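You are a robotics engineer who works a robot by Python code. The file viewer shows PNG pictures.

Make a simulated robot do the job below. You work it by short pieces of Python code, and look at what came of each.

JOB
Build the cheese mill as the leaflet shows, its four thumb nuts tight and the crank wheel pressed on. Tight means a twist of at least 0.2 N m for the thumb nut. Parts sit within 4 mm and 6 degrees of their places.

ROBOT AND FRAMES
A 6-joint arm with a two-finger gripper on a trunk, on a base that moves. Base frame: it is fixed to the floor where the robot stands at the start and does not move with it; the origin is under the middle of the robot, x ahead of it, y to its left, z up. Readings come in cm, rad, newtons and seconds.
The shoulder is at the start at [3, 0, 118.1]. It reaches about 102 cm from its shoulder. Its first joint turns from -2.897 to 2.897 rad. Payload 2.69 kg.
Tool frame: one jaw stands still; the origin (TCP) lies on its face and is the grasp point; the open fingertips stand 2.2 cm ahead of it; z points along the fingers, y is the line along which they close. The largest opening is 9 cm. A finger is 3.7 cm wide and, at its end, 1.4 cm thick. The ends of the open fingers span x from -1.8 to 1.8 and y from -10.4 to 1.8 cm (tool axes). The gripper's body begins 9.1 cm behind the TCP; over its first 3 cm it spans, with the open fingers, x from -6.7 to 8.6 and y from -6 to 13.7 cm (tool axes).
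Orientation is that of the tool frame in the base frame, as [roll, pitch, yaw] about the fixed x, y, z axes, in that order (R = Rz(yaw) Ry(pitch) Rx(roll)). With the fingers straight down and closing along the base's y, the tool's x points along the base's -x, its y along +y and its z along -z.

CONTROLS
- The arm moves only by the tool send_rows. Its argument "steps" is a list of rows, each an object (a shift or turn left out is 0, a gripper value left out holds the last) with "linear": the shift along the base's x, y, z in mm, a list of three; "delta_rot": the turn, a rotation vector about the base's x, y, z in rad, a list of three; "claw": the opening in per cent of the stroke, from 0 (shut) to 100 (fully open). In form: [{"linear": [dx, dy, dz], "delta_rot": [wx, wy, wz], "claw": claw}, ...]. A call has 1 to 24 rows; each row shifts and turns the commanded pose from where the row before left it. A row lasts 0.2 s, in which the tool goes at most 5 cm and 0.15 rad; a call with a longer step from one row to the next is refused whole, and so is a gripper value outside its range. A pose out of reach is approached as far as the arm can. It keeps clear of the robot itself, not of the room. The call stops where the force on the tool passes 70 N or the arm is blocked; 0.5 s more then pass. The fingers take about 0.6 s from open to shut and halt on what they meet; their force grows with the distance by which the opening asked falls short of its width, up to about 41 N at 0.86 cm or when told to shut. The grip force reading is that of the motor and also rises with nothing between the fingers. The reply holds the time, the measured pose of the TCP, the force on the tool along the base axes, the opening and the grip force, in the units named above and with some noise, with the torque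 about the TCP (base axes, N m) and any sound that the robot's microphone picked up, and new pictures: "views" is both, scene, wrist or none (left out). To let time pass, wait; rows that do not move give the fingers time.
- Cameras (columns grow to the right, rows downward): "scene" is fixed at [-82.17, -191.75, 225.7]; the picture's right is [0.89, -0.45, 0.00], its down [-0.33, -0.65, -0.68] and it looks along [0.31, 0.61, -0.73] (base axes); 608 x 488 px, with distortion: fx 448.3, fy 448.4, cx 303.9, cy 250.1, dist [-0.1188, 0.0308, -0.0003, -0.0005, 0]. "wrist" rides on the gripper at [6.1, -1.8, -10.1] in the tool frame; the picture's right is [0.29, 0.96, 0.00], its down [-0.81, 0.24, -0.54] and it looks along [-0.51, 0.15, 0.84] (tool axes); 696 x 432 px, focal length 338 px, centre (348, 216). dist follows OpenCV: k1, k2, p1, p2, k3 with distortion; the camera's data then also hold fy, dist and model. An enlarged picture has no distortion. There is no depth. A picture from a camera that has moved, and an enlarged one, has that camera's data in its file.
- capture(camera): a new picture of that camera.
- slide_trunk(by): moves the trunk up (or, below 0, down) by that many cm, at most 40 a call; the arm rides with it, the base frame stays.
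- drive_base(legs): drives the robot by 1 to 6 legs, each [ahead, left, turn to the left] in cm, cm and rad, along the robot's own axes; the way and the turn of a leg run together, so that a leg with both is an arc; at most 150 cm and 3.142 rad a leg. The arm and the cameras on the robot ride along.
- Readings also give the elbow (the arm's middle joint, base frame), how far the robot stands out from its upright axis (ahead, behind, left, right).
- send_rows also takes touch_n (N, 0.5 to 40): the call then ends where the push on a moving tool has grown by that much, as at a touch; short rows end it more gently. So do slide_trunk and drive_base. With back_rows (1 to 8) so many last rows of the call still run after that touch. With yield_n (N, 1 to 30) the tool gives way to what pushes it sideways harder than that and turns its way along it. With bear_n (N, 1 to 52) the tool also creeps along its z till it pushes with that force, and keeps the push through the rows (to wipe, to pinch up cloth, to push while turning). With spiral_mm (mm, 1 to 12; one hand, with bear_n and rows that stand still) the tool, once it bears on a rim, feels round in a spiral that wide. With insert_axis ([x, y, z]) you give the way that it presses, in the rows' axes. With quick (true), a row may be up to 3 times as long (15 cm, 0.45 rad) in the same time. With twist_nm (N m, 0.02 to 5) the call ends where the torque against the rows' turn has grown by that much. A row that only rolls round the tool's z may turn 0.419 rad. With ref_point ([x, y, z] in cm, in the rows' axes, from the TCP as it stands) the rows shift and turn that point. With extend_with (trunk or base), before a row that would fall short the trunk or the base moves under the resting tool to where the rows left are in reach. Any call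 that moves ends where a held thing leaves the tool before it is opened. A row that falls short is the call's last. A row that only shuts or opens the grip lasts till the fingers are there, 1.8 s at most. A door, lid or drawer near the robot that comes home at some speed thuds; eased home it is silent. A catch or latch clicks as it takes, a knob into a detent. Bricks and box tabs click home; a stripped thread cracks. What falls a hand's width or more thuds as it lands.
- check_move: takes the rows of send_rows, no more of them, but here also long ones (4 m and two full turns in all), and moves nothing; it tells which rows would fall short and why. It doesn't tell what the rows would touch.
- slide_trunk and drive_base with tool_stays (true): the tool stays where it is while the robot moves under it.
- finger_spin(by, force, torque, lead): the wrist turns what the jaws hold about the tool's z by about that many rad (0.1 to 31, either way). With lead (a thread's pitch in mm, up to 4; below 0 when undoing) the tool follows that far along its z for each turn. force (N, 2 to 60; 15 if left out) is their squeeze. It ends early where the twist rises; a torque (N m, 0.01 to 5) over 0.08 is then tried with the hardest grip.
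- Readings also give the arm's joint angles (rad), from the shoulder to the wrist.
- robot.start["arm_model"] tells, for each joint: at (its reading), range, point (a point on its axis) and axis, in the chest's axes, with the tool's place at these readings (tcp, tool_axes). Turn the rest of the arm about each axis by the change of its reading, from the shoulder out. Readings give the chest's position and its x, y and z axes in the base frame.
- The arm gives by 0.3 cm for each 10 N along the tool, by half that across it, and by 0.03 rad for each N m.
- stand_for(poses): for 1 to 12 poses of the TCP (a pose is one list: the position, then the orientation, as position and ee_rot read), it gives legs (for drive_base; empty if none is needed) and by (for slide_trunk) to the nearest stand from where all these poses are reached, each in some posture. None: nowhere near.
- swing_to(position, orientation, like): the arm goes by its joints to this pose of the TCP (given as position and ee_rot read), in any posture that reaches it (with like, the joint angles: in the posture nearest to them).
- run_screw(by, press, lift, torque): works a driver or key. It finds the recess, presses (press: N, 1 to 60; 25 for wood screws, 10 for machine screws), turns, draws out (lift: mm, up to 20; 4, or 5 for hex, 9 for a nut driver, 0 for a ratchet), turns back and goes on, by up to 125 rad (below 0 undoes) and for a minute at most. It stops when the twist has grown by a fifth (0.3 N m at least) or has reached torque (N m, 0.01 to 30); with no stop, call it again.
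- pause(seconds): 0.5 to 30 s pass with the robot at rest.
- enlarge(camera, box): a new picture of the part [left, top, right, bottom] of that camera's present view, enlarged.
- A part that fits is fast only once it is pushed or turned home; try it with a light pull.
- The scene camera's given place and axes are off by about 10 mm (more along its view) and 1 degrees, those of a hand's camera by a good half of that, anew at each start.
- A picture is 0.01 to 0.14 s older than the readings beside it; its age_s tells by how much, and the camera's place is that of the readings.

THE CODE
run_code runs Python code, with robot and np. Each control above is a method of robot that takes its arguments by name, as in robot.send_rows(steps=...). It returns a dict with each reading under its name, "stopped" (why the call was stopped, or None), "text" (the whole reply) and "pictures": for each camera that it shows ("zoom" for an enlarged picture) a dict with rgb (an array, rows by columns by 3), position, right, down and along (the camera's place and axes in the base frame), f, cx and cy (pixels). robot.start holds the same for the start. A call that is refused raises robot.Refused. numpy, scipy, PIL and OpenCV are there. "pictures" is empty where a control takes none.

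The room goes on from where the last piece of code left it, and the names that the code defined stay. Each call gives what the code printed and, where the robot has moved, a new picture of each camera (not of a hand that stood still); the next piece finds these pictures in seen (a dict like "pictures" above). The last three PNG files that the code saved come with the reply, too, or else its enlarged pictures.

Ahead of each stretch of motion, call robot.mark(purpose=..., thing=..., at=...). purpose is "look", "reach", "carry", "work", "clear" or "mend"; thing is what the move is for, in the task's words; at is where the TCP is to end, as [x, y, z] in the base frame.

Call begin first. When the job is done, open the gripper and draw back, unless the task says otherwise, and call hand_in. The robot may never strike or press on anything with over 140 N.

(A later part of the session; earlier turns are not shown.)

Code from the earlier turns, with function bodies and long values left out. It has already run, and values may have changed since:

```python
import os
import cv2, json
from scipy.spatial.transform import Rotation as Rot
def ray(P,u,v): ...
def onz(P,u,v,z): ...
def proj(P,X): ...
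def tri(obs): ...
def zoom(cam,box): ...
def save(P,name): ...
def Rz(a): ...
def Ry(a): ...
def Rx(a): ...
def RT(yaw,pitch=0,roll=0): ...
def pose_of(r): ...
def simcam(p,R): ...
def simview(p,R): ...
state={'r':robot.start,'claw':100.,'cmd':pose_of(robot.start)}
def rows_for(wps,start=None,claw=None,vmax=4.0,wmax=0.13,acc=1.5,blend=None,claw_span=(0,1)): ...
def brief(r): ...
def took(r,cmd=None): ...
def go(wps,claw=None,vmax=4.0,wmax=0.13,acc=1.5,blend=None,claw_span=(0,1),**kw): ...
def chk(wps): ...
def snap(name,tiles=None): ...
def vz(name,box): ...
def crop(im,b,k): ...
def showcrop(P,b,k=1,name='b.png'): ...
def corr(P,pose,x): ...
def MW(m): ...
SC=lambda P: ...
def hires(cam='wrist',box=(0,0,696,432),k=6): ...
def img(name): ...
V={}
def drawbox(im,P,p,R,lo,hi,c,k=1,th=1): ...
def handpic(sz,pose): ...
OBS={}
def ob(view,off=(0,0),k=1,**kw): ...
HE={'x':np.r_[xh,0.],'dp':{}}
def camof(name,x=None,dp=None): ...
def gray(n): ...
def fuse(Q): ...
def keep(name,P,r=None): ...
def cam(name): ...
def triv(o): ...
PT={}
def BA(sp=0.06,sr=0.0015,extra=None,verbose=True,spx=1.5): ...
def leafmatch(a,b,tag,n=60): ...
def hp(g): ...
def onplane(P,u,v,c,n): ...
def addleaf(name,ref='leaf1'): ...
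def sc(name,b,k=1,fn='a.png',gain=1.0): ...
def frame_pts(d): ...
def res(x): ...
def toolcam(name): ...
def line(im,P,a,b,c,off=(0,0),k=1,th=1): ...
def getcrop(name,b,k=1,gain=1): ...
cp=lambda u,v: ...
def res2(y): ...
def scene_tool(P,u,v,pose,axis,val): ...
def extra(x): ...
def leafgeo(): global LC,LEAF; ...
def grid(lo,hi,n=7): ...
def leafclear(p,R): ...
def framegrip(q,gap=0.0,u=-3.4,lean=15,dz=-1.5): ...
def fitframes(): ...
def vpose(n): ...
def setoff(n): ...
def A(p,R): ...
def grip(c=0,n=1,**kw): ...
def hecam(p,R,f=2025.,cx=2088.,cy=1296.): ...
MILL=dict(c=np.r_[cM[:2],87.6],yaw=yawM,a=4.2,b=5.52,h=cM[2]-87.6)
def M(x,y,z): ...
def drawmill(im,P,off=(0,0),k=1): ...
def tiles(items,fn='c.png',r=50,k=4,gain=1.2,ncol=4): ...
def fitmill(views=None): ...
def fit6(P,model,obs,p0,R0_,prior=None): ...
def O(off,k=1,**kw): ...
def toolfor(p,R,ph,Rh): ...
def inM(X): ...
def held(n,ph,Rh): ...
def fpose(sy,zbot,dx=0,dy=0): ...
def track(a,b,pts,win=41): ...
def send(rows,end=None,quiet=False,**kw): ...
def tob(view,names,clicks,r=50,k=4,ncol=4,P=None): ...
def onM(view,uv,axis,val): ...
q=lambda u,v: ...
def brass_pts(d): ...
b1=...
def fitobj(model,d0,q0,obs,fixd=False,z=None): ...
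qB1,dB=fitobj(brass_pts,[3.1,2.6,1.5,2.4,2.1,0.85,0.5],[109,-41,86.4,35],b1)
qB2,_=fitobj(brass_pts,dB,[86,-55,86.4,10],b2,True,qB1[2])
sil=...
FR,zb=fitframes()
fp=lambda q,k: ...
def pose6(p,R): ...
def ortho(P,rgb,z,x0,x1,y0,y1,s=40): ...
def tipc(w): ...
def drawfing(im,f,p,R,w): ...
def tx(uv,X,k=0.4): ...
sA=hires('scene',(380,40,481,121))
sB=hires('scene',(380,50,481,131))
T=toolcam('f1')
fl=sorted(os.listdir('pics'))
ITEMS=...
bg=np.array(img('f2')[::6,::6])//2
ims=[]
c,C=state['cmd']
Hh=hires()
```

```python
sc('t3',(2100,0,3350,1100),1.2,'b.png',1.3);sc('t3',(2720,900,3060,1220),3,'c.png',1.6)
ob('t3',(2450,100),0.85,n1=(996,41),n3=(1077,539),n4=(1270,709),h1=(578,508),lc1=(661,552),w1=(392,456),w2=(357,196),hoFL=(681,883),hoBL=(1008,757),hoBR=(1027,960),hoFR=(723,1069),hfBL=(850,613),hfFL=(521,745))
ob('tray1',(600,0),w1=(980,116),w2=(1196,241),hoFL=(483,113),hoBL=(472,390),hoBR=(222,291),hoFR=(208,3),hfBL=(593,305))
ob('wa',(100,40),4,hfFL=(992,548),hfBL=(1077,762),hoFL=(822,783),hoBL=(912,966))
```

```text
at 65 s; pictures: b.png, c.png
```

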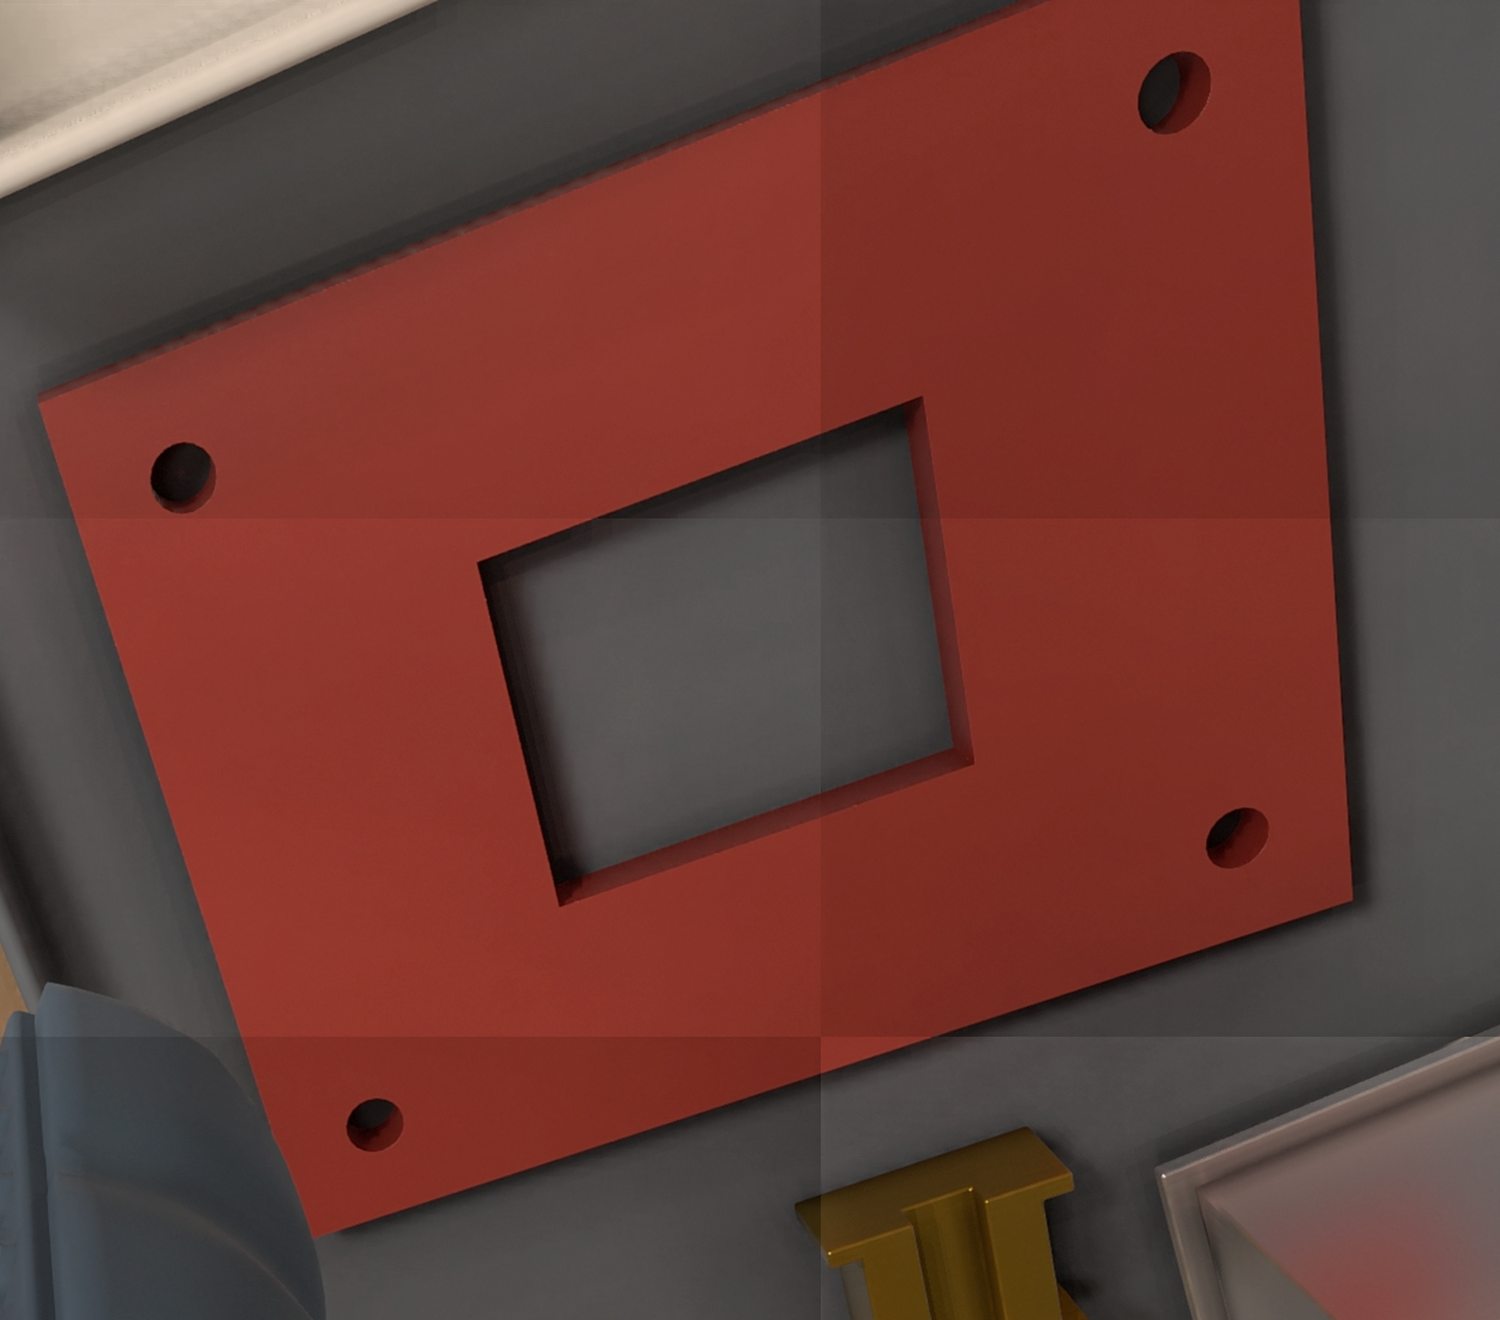

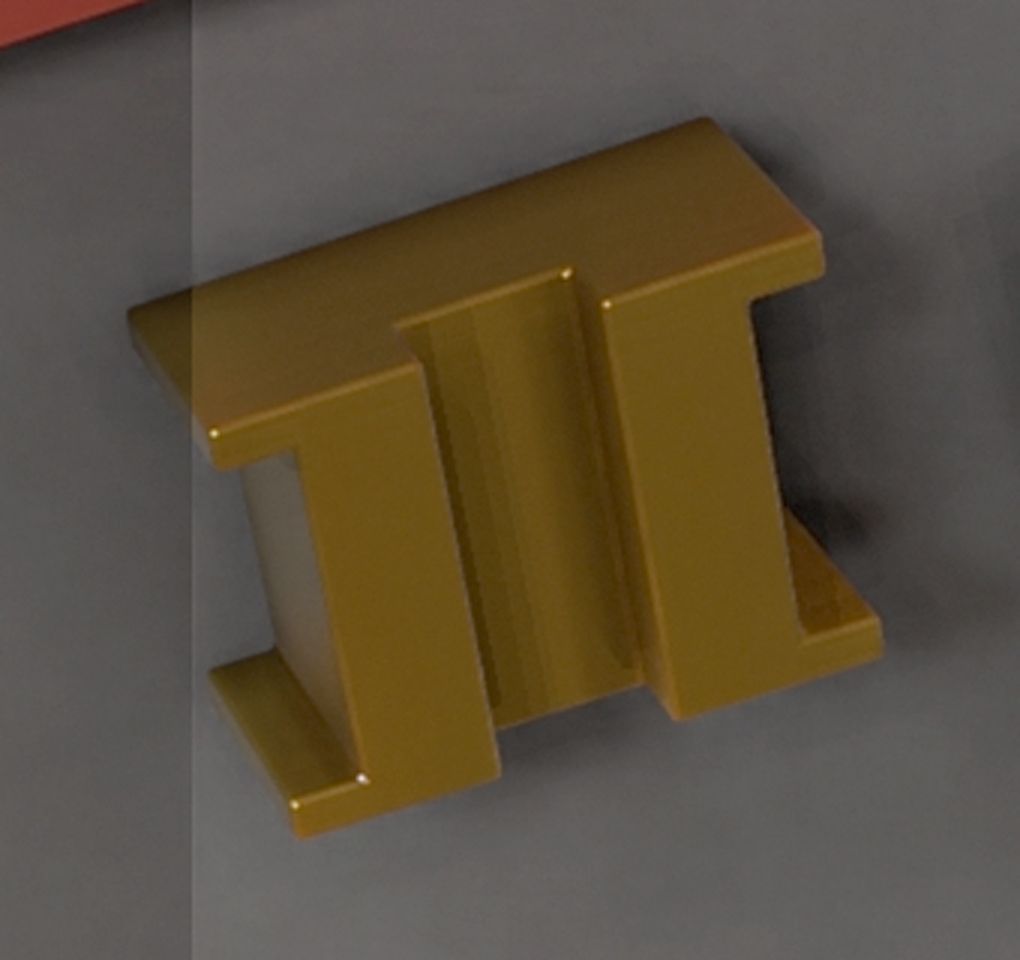

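```python
ob('t3',(2100,0),1.2,h2=(1174,92),h3=(375,1125),h4=(183,477),w3=(560,907),w4=(477,563),lc4=(38,404))
ob('wa',h3=(386,82),h4=(512,95));ob('m7',(0,300),n1=(85,817),h2=(47,622),lc2=(137,669));OBS['han'].pop('m1',None)
BA(extra=extra);fitmill()
for n in ('n1','n2','n3','n4','h1','h2','h3','h4','lc1','lc2','w1','w2','hoFL','hoBL','hoBR','hoFR','hfBL','hfFL'): print(n,PT[n])
qB1,dB=fitobj(brass_pts,dB,qB1,b1)
b2=[('t3',O((2720,900),3,fl=(211,432),fli=(217,471),flk=(297,448),frk=(362,778),fri=(293,803),fr=(299,839),flc=(421,360),frc=(501,776),blc=(606,302),brc=(676,721),bl=(821,233),bli=(825,273),blk=(749,302),brk=(801,641),bri=(881,617),br=(885,656),fl0=(127,311),bl0=(711,115),bld=(570,269),fld=(393,326))),
('wa',O((270,90),8,fr=(258,381),fl=(577,402),bl=(641,663),br=(344,644),fl0=(658,281),bl0=(726,535),fr0=(353,259)))]
qB2,dB2=fitobj(brass_pts,dB,qB2,b2);ZT=(qB1[2]+qB2[2])/2
def push_pts(d):
    bx,by,cx_,cy_,hc,hk=d
    return dict(fl0=(-bx/2,by/2,0),bl0=(bx/2,by/2,0),fr0=(-bx/2,-by/2,0),cfl=(-cx_/2,cy_/2,hc),cbl=(cx_/2,cy_/2,hc),cfr=(-cx_/2,-cy_/2,hc),cbr=(cx_/2,-cy_/2,hc),k=(0,0,hk))
pu=[('t3',O((2450,100),0.85,fl0=(161,1028),bl0=(314,968),cfl=(205,1187),cbl=(436,1108),cfr=(281,1370),cbr=(491,1301),k=(390,1331))),('wa',O((100,40),4,fr0=(432,177),fl0=(660,184),bl0=(722,320),cfl=(467,394)))]
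qP,dP=fitobj(push_pts,[3.2,3.9,4.1,5,5.8,8],[84,-60,86.3,13],pu,z=qB2[2])
for k in ('cfl','cbl','bl0'): X_=qP[:3]+Rz(qP[3])@push_pts(dP)[k];print(k,X_,Rz(qB2[3]).T@(X_-qB2[:3]))
for k in ('lc1','hfFL','hoFL','hoFR'): print(k,Rz(qB2[3]).T@(PT[k]-qB2[:3]))
print(Rz(qB2[3]).T@(PT['h3']+PT['lc1']-PT['h1']-qB2[:3]))
save(np.zeros((8,8,3),np.uint8),'a.png')
```

```text
HE rot deg [-0.596 -0.272  0.713] +- [0.05  0.058 0.049] t [ 0.181  0.233 -1.101] +- [0.049 0.045 0.139] f -0.0007534025828282647
leaf1 68 med 0.08 [-0.082 -0.013 -0.042] [-1.132  1.211  1.359] []
tray2 59 med 0.07 [-0.035 -0.037 -0.056] [-1.017  0.366  0.895] []
tray1 46 med 0.26 [ 0.05   0.007 -0.044] [-1.083 -0.183 -0.848] []
f1 59 med 0.20 [-0.001  0.028  0.061] [-0.098 -0.723 -0.037] []
m1 26 med 0.22 [ 0.033  0.007 -0.025] [-0.019  1.017  0.346] []
m2 27 med 0.11 [-0.014 -0.053 -0.017] [-0.652 -0.679 -0.688] []
m7 22 med 0.11 [ 0.021 -0.042  0.014] [ 0.393 -0.148 -0.086] []
f2 39 med 0.19 [ 0.019  0.032 -0.023] [ 0.044 -0.043 -0.065] []
m4 22 med 0.17 [ 0.021  0.003 -0.005] [ 0.317 -0.406  1.254] []
f4 15 med 0.18 [-0.041 -0.009  0.003] [-1.022  0.766  0.532] []
m6 8 med 0.10 [0.005 0.074 0.015] [-0.133 -0.544  0.326] []
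m8 17 med 0.13 [0.027 0.024 0.011] [ 1.199 -1.355 -0.007] []
wc 6 med 1.23 [ 0.035 -0.029  0.104] [ 1.434 -0.719 -2.427] []
wa 18 med 0.87 [ 0.035 -0.029  0.104] [ 1.434 -0.719 -2.427] [('pA2', np.float64(4.1))]
t3 16 med 0.41 [-0.039  0.008  0.003] [ 0.084 -0.161 -0.991] []
extra [-0.335 -1.197  0.126]
mill [62.67   9.508 87.67  -4.216  4.193  5.501 12.915] 0.8532450694223147
n1 [ 95.353 -42.626  87.366]
n2 [109.633 -48.659  87.541]
n3 [ 98.196 -50.955  87.384]
n4 [102.408 -55.118  87.353]
h1 [ 89.827 -48.706  87.024]
h2 [ 88.684 -40.407  87.   ]
h3 [ 78.981 -50.254  86.909]
h4 [ 77.821 -41.906  86.983]
lc1 [ 91.299 -49.822  87.03 ]
lc2 [ 89.79  -38.934  86.975]
w1 [ 86.625 -47.076  87.095]
w2 [ 86.049 -42.822  87.052]
hoFL [ 89.558 -53.368  92.139]
hoBL [ 94.361 -52.119  92.15 ]
hoBR [ 95.457 -56.187  92.098]
hoFR [ 90.617 -57.326  92.233]
hfBL [ 94.646 -51.625  87.161]
hfFL [ 89.017 -53.033  87.107]
res 0.6893554154922711 2.6759788260617547 [109.597 -41.623  86.216  33.642   3.156   2.67    1.538   2.36    2.128   0.955   0.458]
res 0.5775097965454575 2.966797325095833 [ 86.32  -54.023  86.199   8.86    3.172   2.647   1.568   2.358   2.153   0.945   0.467]
Traceback (most recent call last):
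  File "code63", line 13, in <module>
    pu=[('t3',O((2450,100),0.85,fl0=(161,1028),bl0=(314,968),cfl=(205,1187),cbl=(436,1108),cfr=(281,1370),cbr=(491,1301),k=(390,1331))),('wa',O((100,40),4,fr0=(432,177),fl0=(660,184),bl0=(722,320),cfl=(467,394)))]
              ~^^^^^^^^^^^^^^^^^^^^^^^^^^^^^^^^^^^^^^^^^^^^^^^^^^^^^^^^^^^^^^^^^^^^^^^^^^^^^^^^^^^^^^^^^^^^^^^^^^^^^^^^^^^^^^^^^^^^^^^
TypeError: O() got multiple values for argument 'k'
at 65 s; pictures: none, as the robot has not moved
```

```python
def push_pts(d):
    bx,by,cx_,cy_,hc,hk=d
    return dict(fl0=(-bx/2,by/2,0),bl0=(bx/2,by/2,0),fr0=(-bx/2,-by/2,0),cfl=(-cx_/2,cy_/2,hc),cbl=(cx_/2,cy_/2,hc),cfr=(-cx_/2,-cy_/2,hc),cbr=(cx_/2,-cy_/2,hc),kn=(0,0,hk))
pu=[('t3',O((2450,100),0.85,fl0=(161,1028),bl0=(314,968),cfl=(205,1187),cbl=(436,1108),cfr=(281,1370),cbr=(491,1301),kn=(390,1331))),('wa',O((100,40),4,fr0=(432,177),fl0=(660,184),bl0=(722,320),cfl=(467,394)))]
qP,dP=fitobj(push_pts,[3.2,3.9,4.1,5,5.8,8],[84,-60,86.3,13],pu,z=qB2[2])
for k in ('cfl','cbl','bl0'): X_=qP[:3]+Rz(qP[3])@push_pts(dP)[k];print(k,X_,Rz(qB2[3]).T@(X_-qB2[:3]))
for k in ('lc1','hfFL','hoFL','hoFR'): print(k,Rz(qB2[3]).T@(PT[k]-qB2[:3]))
print(Rz(qB2[3]).T@(PT['h3']+PT['lc1']-PT['h1']-qB2[:3]))
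save(np.zeros((8,8,3),np.uint8),'a.png')
```

```text
res 1.4379708154159148 7.3322276844447085 [ 84.242 -60.104  86.198  13.473   3.293   3.858   4.176   5.1     5.961   8.232]
cfl [ 81.617 -58.111  92.159] [-5.276 -3.314  5.961]
cbl [ 85.679 -57.138  92.159] [-1.113 -2.978  5.961]
bl0 [ 85.394 -57.845  86.198] [-1.504 -3.633 -0.   ]
lc1 [5.567 3.384 0.832]
hfFL [2.818 0.563 0.909]
hoFL [3.301 0.148 5.94 ]
hoFR [ 3.737 -3.925  6.034]
[-5.388  3.525  0.717]
at 65 s; pictures: a.png
```

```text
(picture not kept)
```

```python
dB=(dB+dB2)/2
def lowgrip(q,half,H,s=0.0,gap=0.0,flip=False,pitch=0,roll=0,clear=0.0,ztray=None):
    """fixed pad on the part's top edge, lowest finger corner 'clear' above the tray"""
    R=RT(q[3]-(180 if flip else 0),pitch,roll);z0=q[2] if ztray is None else ztray
    low=min((R@np.array([x,y,2.2]))[2] for x in (-1.85,1.85) for y in (0,1.0))
    pz=z0+clear-low;zc=(z0+H-pz)/R[2,2]
    e=q[:3]+Rz(q[3])@[s,(half+gap)*(-1 if flip else 1),H];p=e-R[:,2]*zc;p[2]=pz
    return p,R
pg,Rg=lowgrip(qB2,dB[1]/2,dB[2],0.92,0.2,True,2,4);print(pg)
setoff('t3')
r=go([A(pg+[0,0,12],Rg),A(pg+[0,0,8.8],Rg)],claw=35,wmax=0.145,blend=2)
Hh=hires(box=(116,0,580,288));keep('b2a',Hh);print(V['b2a']['pose'][0]-pg)
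sc('b2a',(200,0,2300,1500),0.75,'a.png',1.4)
sz=hires('scene',(410,100,511,181));save(cv2.resize(np.clip(sz['rgb']*1.6,0,255).astype(np.uint8),None,fx=2,fy=2,interpolation=cv2.INTER_CUBIC),'b.png')
```

```text
[ 87.481 -55.34   88.456]
cmd-actual [0.191 0.024 0.331] [ 0.001 -0.003  0.002]
t 68.0 pos [87.62, -55.3, 97.15] rot [3.072, 0.037, 0.156] F [-1.4, 0.4, -0.3] T [-0.01, 0.01, 0.0] w 3.07 ff 0.0 STOP: None
[0.177 0.085 8.696]
at 68 s; pictures: scene, wrist, a.png, b.png
```

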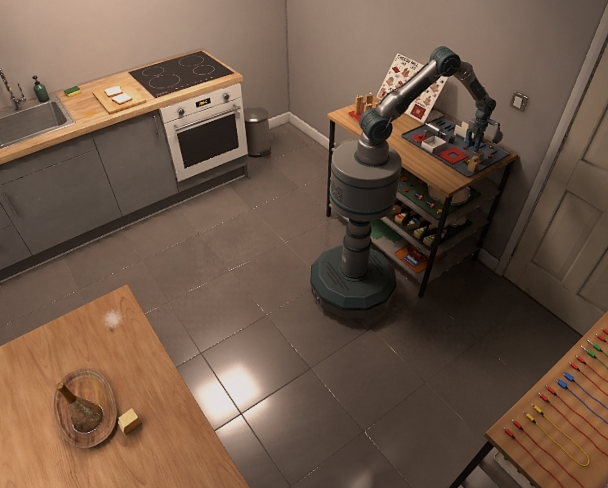

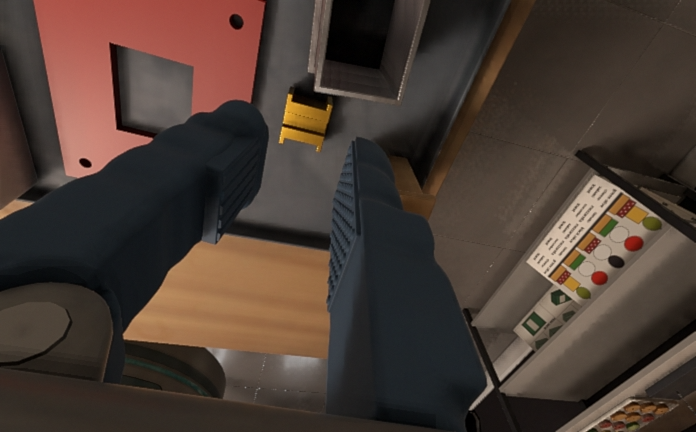

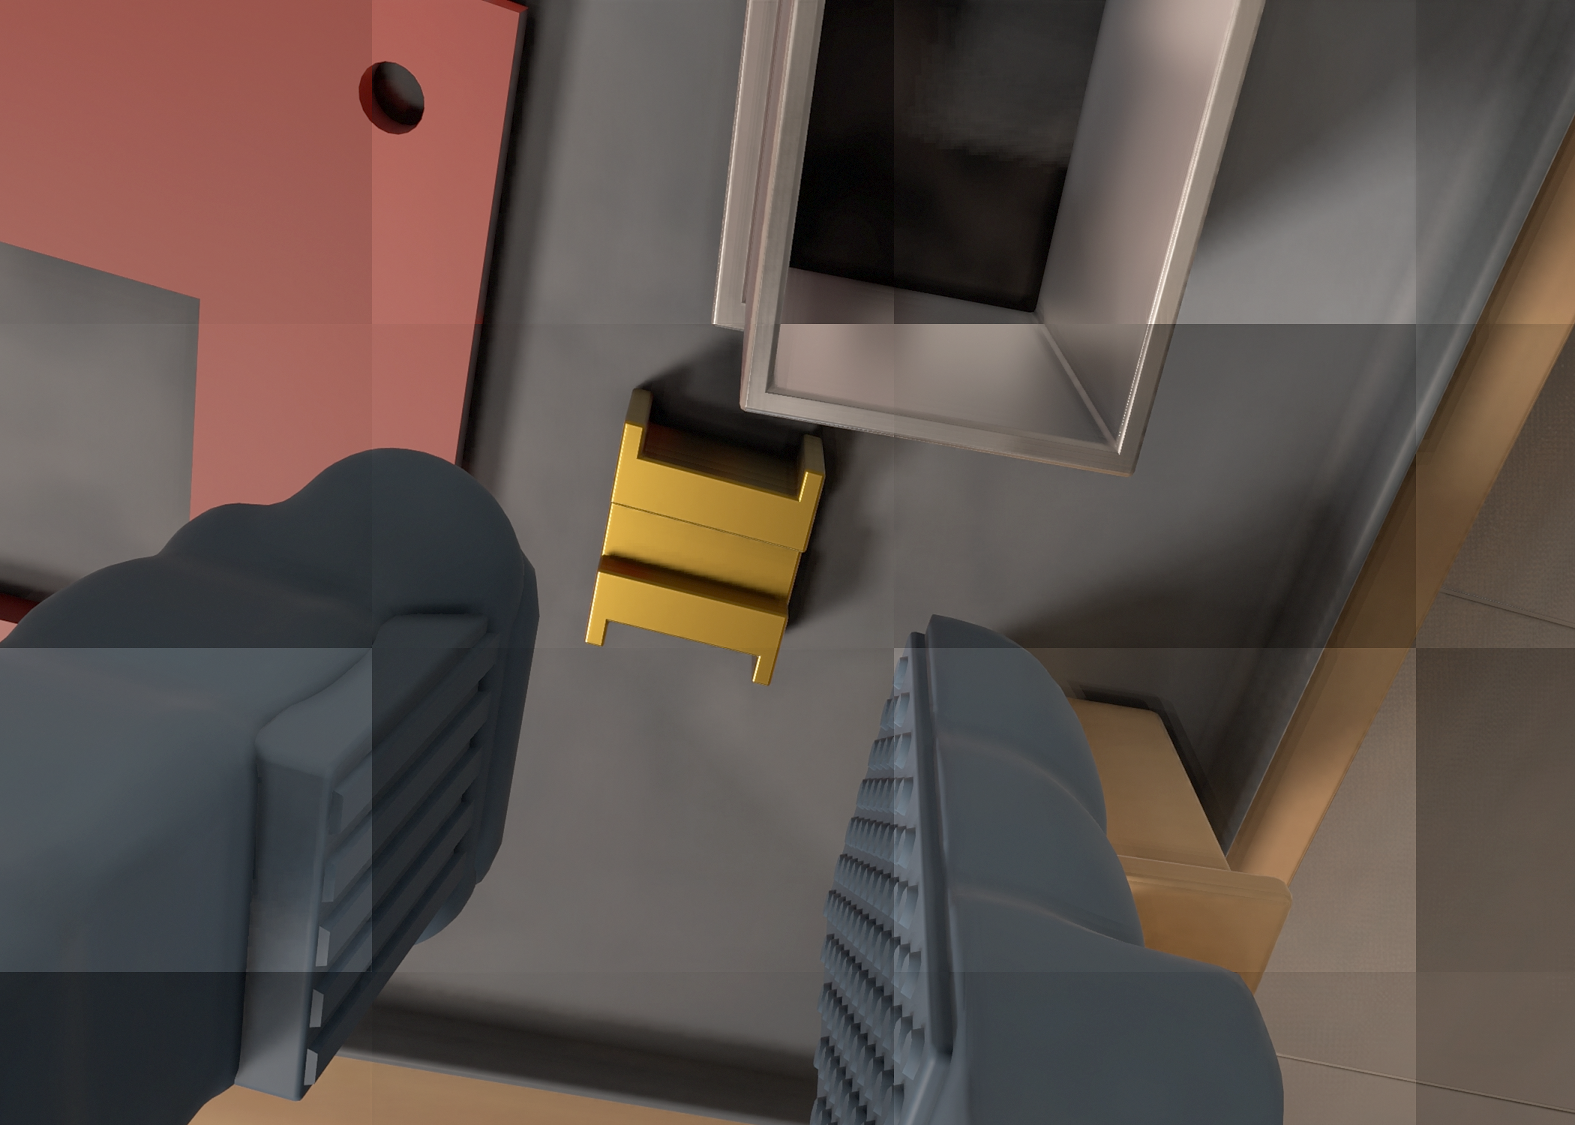

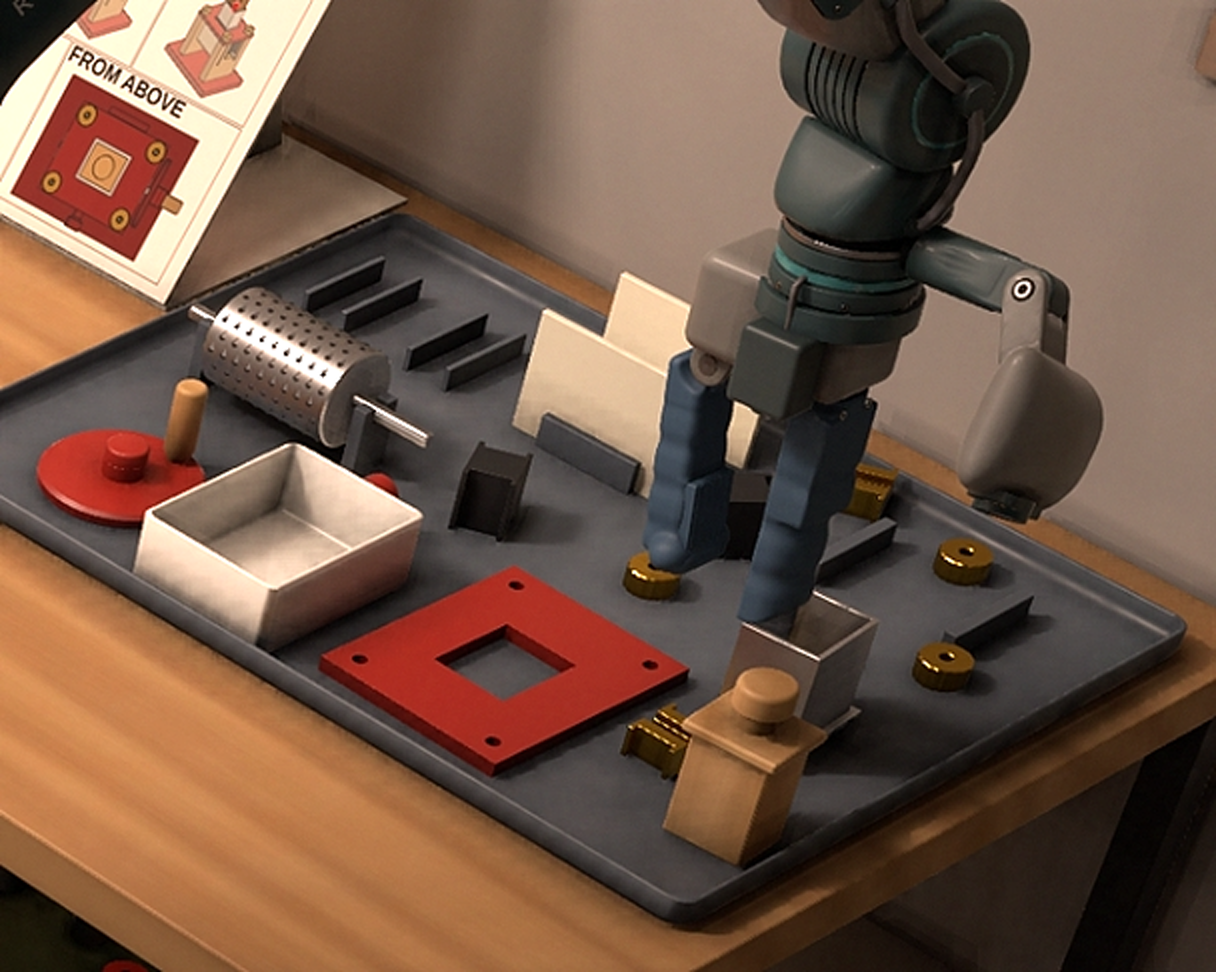

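```python
ob('b2a',(200,0),0.75,h1=(391,97),w1=(200,299),hoFL=(742,410),hoFR=(1132,476),hfFL=(712,324),lc1=(521,13))
ob2=O((200,0),0.75,bl=(625,422),br=(823,474),fl=(585,642),fr=(769,686),blk=(640,457),brk=(798,502),flk=(607,619),frk=(759,655),flc=(598,571),frc=(785,616))
for k_,v in ob2.items():
    OBS['B2'+k_]={'b2a':tuple(v),'t3':tuple(b2[0][1][k_])}
BA(extra=extra,verbose=False);fitmill();print(HE['x'],HE['dp']['b2a'])
b2.append(('b2a',ob2))
qB1,_=fitobj(brass_pts,dB,qB1,b1,True);qB2,_=fitobj(brass_pts,dB,qB2,b2,True);qP,dP=fitobj(push_pts,dP,qP,pu,z=qB2[2])
pg,Rg=lowgrip(qB2,dB[1]/2,dB[2],0.92,0.2,True,2,4);print(pg);setoff('b2a')
for n,X_ in dict(cap=qP[:3]+Rz(qP[3])@push_pts(dP)['cbl'],hoFL=PT['hoFL'],hoFR=PT['hoFR'],hfFL=PT['hfFL'],lc1=PT['lc1']).items(): print(n,Rg.T@(X_-pg))
save(np.zeros((8,8,3),np.uint8),'a.png')
```

```text
mill [62.688  9.514 87.655 -4.205  4.193  5.501 12.917] 0.8443671566742997
[-0.011 -0.005  0.012  0.16   0.235 -1.082 -0.001] [-0.038 -0.002  0.031  0.     0.     0.   ]
res 0.7567818217916562 2.2846677735127106 [109.641 -41.621  86.17   33.622]
res 0.9018801070552567 4.993294173514688 [ 86.345 -54.002  86.207   8.923]
res 1.4629298782874345 8.088202821126883 [ 84.271 -60.086  86.191  13.456   3.298   3.859   4.177   5.093   5.951   8.22 ]
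[ 87.507 -55.317  88.465]
cmd-actual [ 0.053 -0.059  0.405] [ 0.    -0.005  0.001]
cap [-2.184  1.753 -3.49 ]
hoFL [ 2.236 -1.335 -3.82 ]
hoFR [ 2.669  2.749 -3.637]
hfFL [ 1.959 -2.066  1.25 ]
lc1 [ 4.695 -4.9    0.993]
at 68 s; pictures: a.png
```

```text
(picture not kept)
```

```python
r=go([A(pg+[0,0,6.5],Rg),A(pg+[0,0,0.8],Rg),A(pg+[0,0,-0.4],Rg)],vmax=0.6,acc=0.3,blend=0.5,touch_n=3.5)
Hh=hires(box=(116,0,464,288));keep('b2b',Hh);print(V['b2b']['pose'][0]-pg)
sc('b2b',(300,400,1900,1728),0.8,'a.png',1.6)
```

```text
t 72.4 pos [87.46, -55.41, 88.55] rot [3.072, 0.037, 0.156] F [0.4, -1.2, -0.7] T [-0.02, -0.01, -0.03] w 3.07 ff 0.0 STOP: stopped in row 18: the force on the tool changed by as much as was asked; the commanded pose now lies on the row's line, as far along as the tool got
[-0.069 -0.012  0.048]
at 72 s; pictures: scene, wrist, a.png
```

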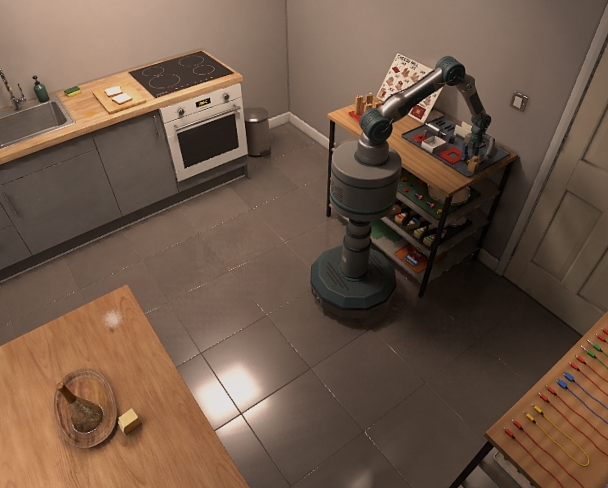

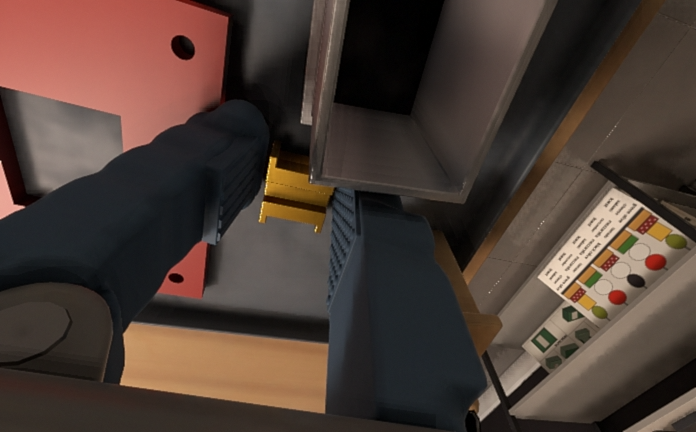

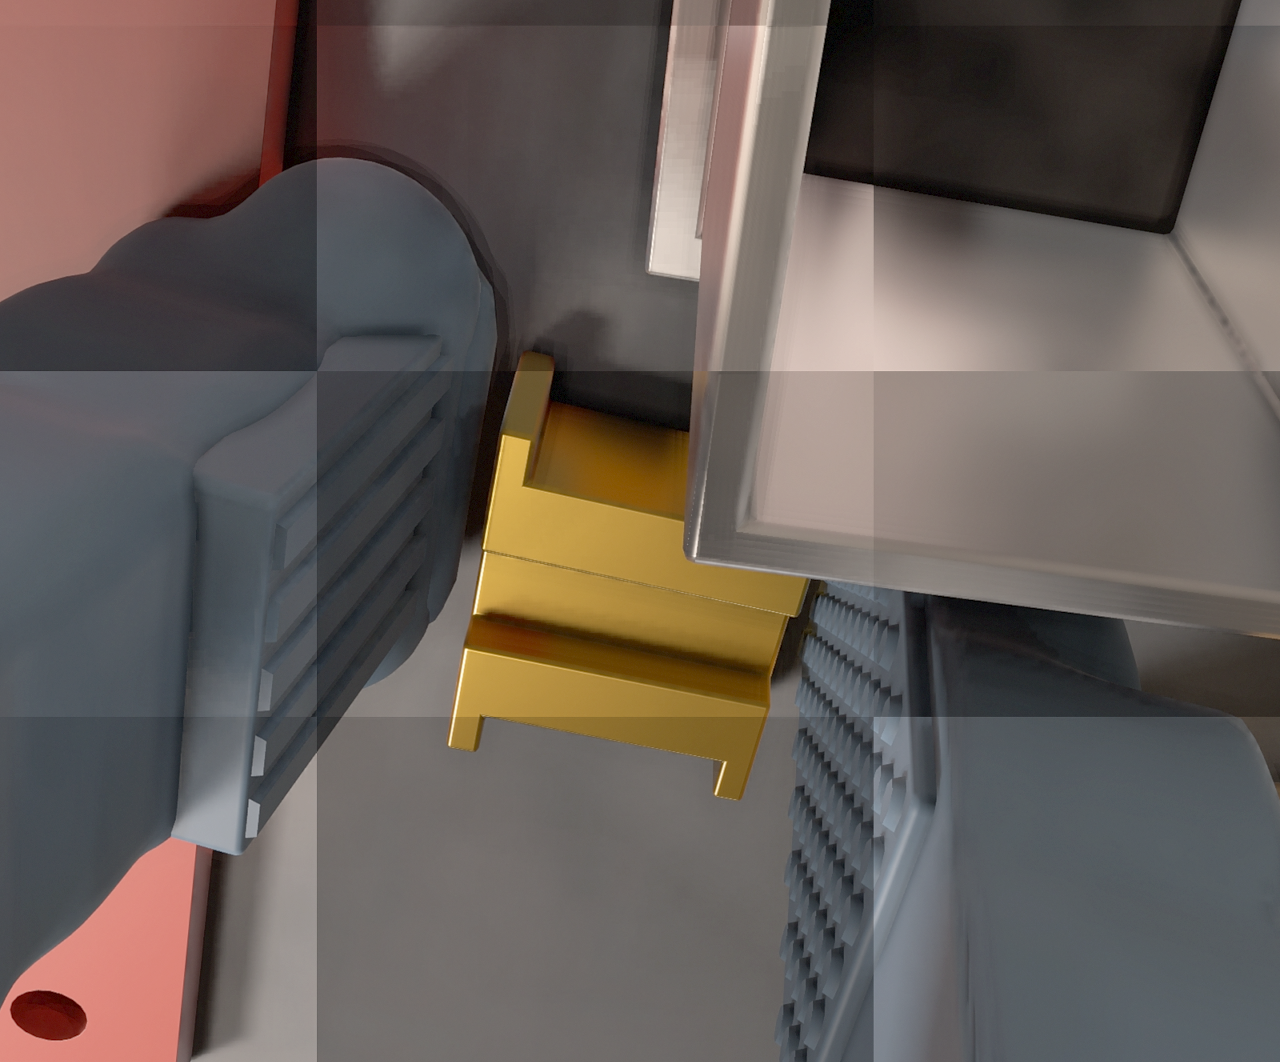

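```python
r=grip(0)
Hh=hires(box=(116,0,464,288));keep('b2c',Hh)
sc('b2c',(500,600,1600,1500),1,'a.png',1.6)
```

```text
t 73.0 pos [87.46, -55.42, 88.59] rot [3.072, 0.037, 0.156] F [-0.1, 0.3, 0.0] T [-0.02, -0.01, -0.01] w 2.64 ff 41.1 STOP: None
at 73 s; pictures: scene, wrist, a.png
```

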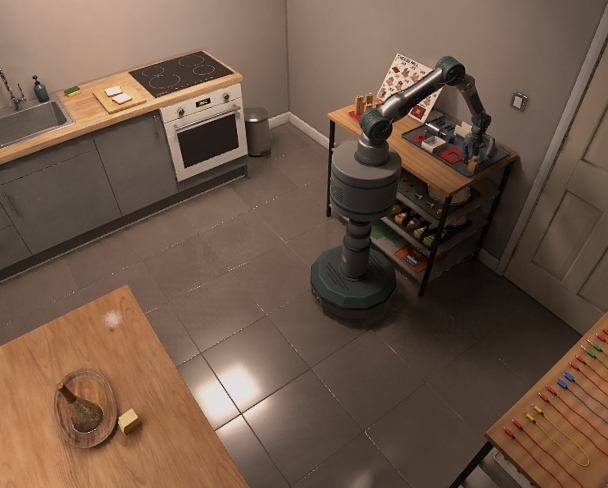

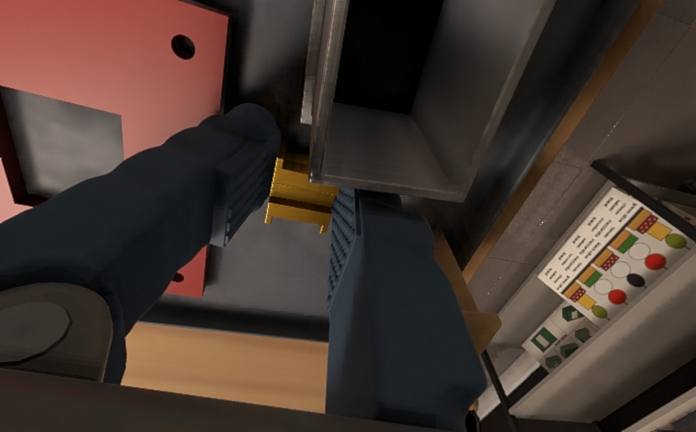

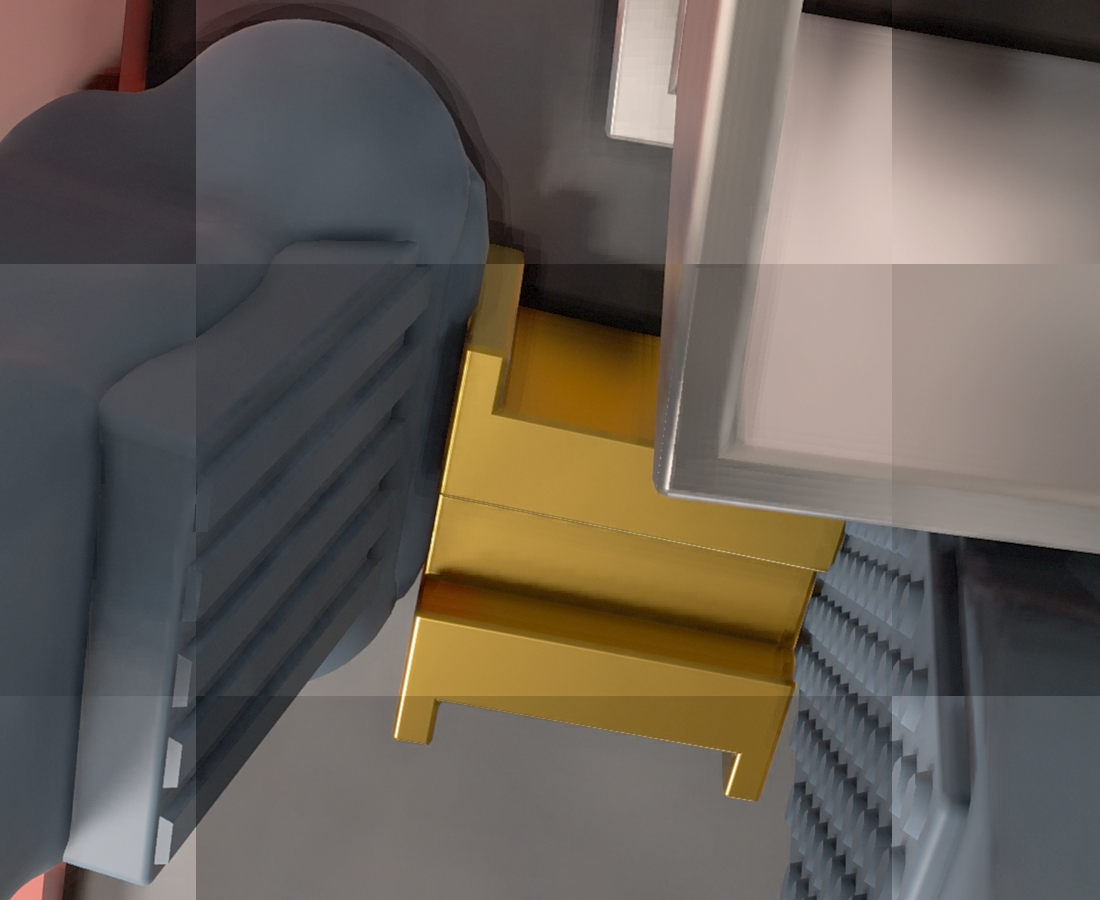

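```python
pv,Rv=vpose('b2b');Rh=Rg.T@Rz(qB2[3]-180);ph=Rg.T@(qB2[:3]+Rz(qB2[3])@[0,-0.2,0]-pv);print(ph)
OFFM=(np.array([0.1,0.15,0.17]),Rot.from_rotvec([0.0,0.0,-0.002]).as_matrix())
def mpose(x,y,z,yaw=0): return A(*toolfor(M(x,y,z),Rz(MILL['yaw']+yaw),ph,Rh))
c,C=state['cmd'];state['off']=OFFM
robot.mark(purpose='carry',thing='brass bearing',at=list(mpose(0,MILL['b'],6.33)[0]))
r=go([(c+[0,0,7.5],C)],vmax=2,acc=0.8)
assert r['grip_width']>2.4
hv=mpose(0,MILL['b'],12.6)
r=go([(c+[-2,2,14],RT(-160,2,4)),([72,-18,107],RT(-80,2,4)),(hv[0]+[0,-3,4.5],RT(-12,2,4)),hv],wmax=0.145,blend=3)
Hh=hires(box=(116,0,464,360));keep('b2d',Hh)
sc('b2d',(0,0,2088,2160),0.7,'a.png',1.3)
```

```text
[-0.793 -1.441  2.24 ]
t 74.6 pos [87.52, -55.48, 96.24] rot [3.073, 0.034, 0.156] F [-0.1, 0.1, -1.3] T [-0.01, -0.01, -0.02] w 2.64 ff 40.8 STOP: None
t 79.8 pos [62.18, 16.54, 102.58] rot [3.072, 0.034, 3.067] F [-0.3, -0.9, -1.5] T [0.04, 0.01, 0.02] w 2.64 ff 41.5 STOP: None
at 80 s; pictures: scene, wrist, a.png
```

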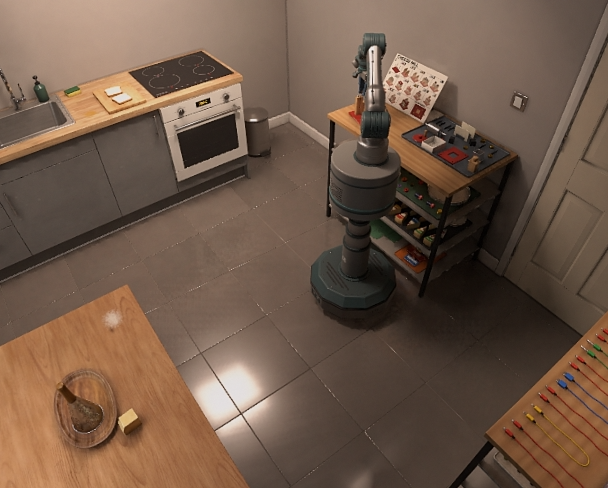

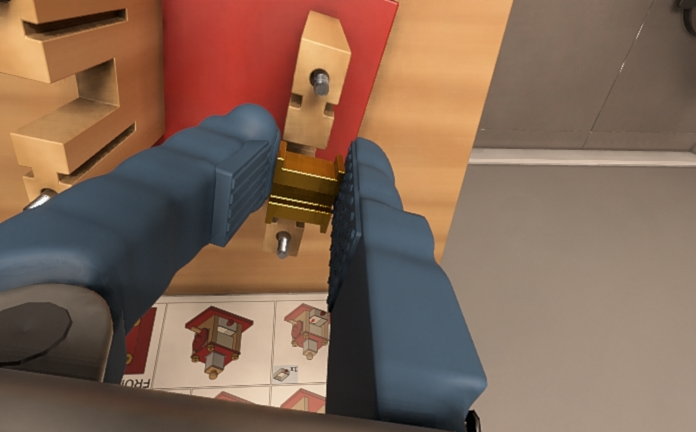

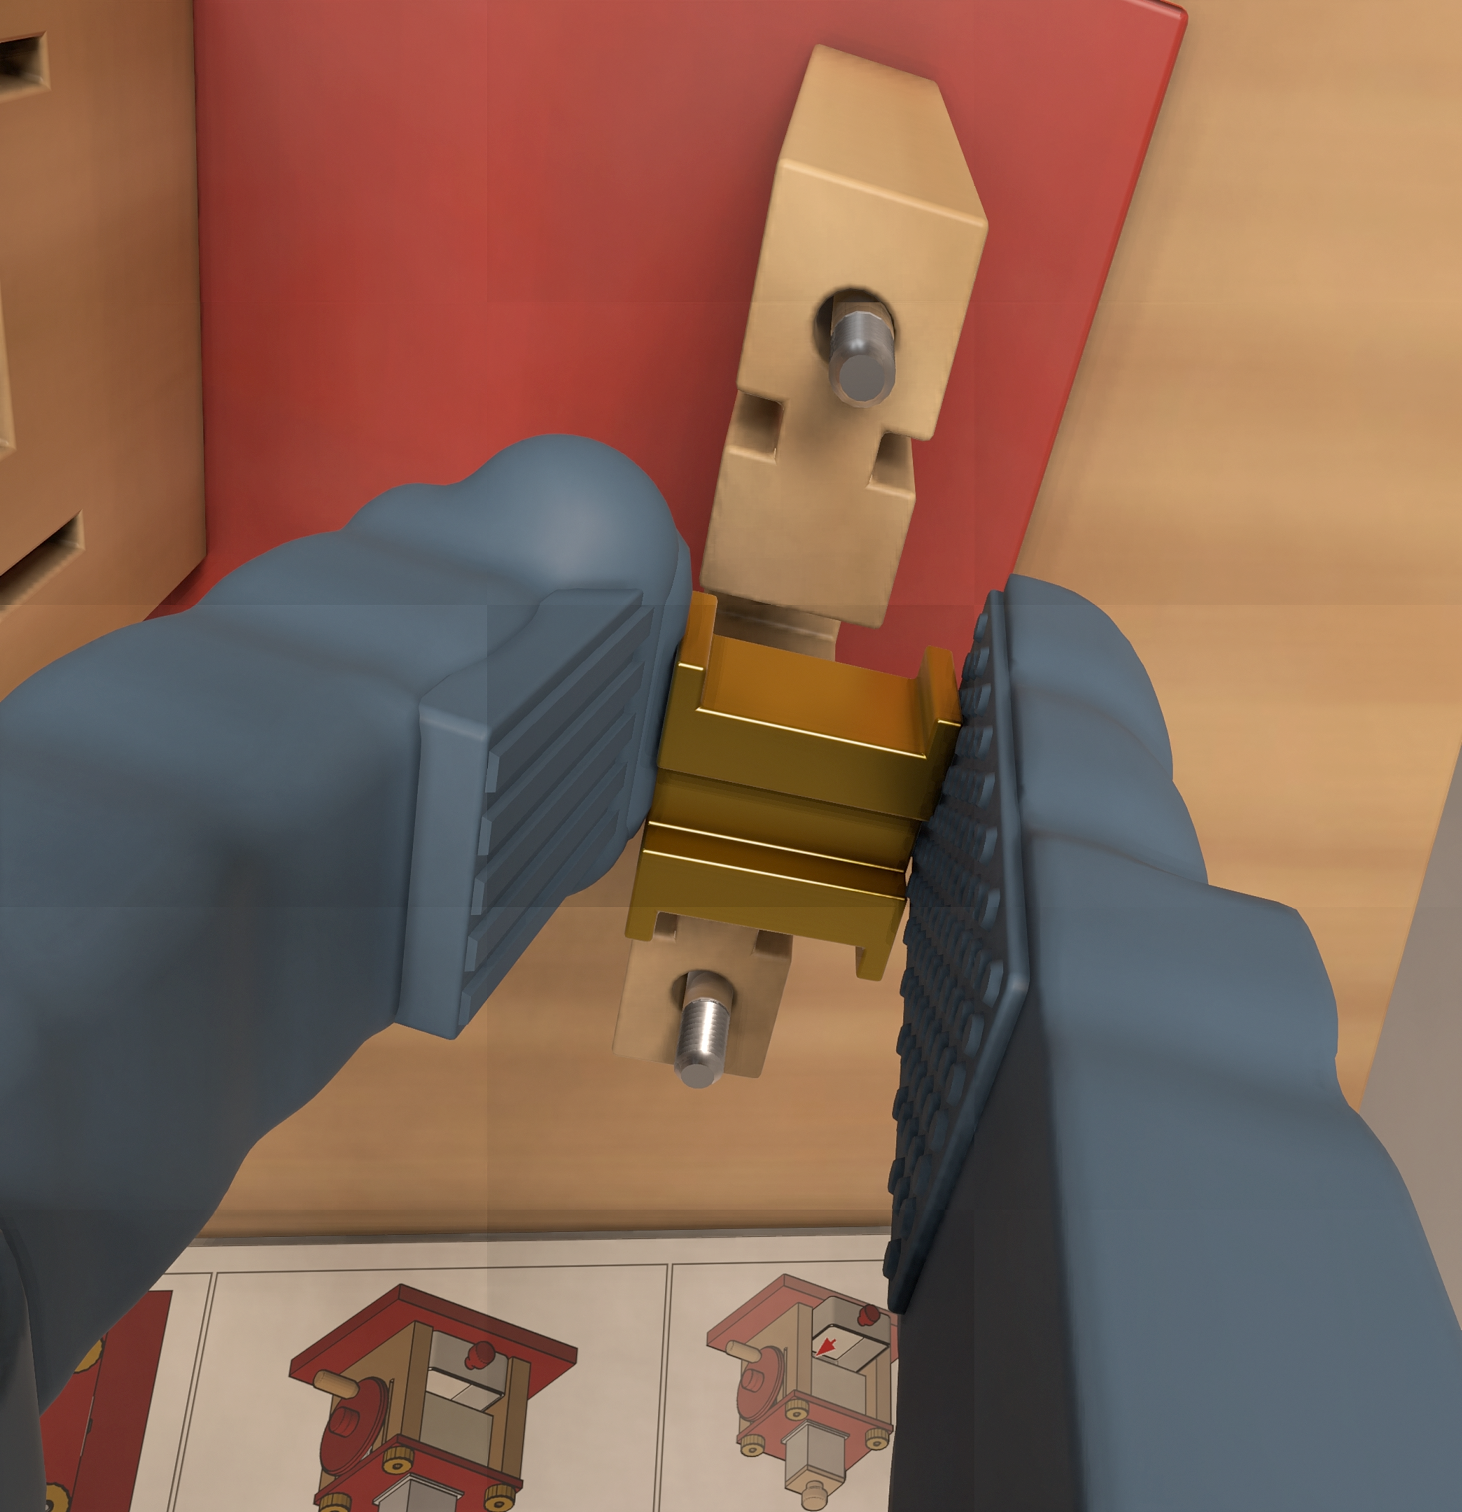

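```python
addleaf('b2d')
ob('b2d',k=0.7,tFL=(861,378),tBL=(698,1075),cFL=(1189,13))
BA(extra=extra,verbose=False);fitmill();print(HE['x'],HE['dp']['b2d'])
oF=O((0,0),0.7,fr=(779,158),fl=(989,222),nfr=(700,588),nfl=(881,630),br=(611,1052),bl=(760,1079),dfr=(816,43),dfl=(938,81))
qL,_=fitobj(frame_pts,FR[:5],np.r_[M(0,MILL['b'],FR[4]),MILL['yaw']],[('b2d',oF)],True);print('frame in M',inM(qL[:3]),qL[3]-MILL['yaw'])
sc('b2d',(850,800,1450,1450),2.2,'a.png',1.8)
```

```text
leaf pts 6
mill [62.682  9.514 87.678 -4.208  4.192  5.501 12.916] 0.7912400823141837
[-0.011 -0.005  0.012  0.158  0.233 -1.092 -0.001] [ 0.019  0.005 -0.029 -0.001 -0.001 -0.   ]
res 1.453271218523415 4.393466446531678 [63.107 14.931 99.073 -4.26 ]
frame in M [ 0.026  5.433 11.395] -0.052008575646973476
at 80 s; pictures: a.png
```

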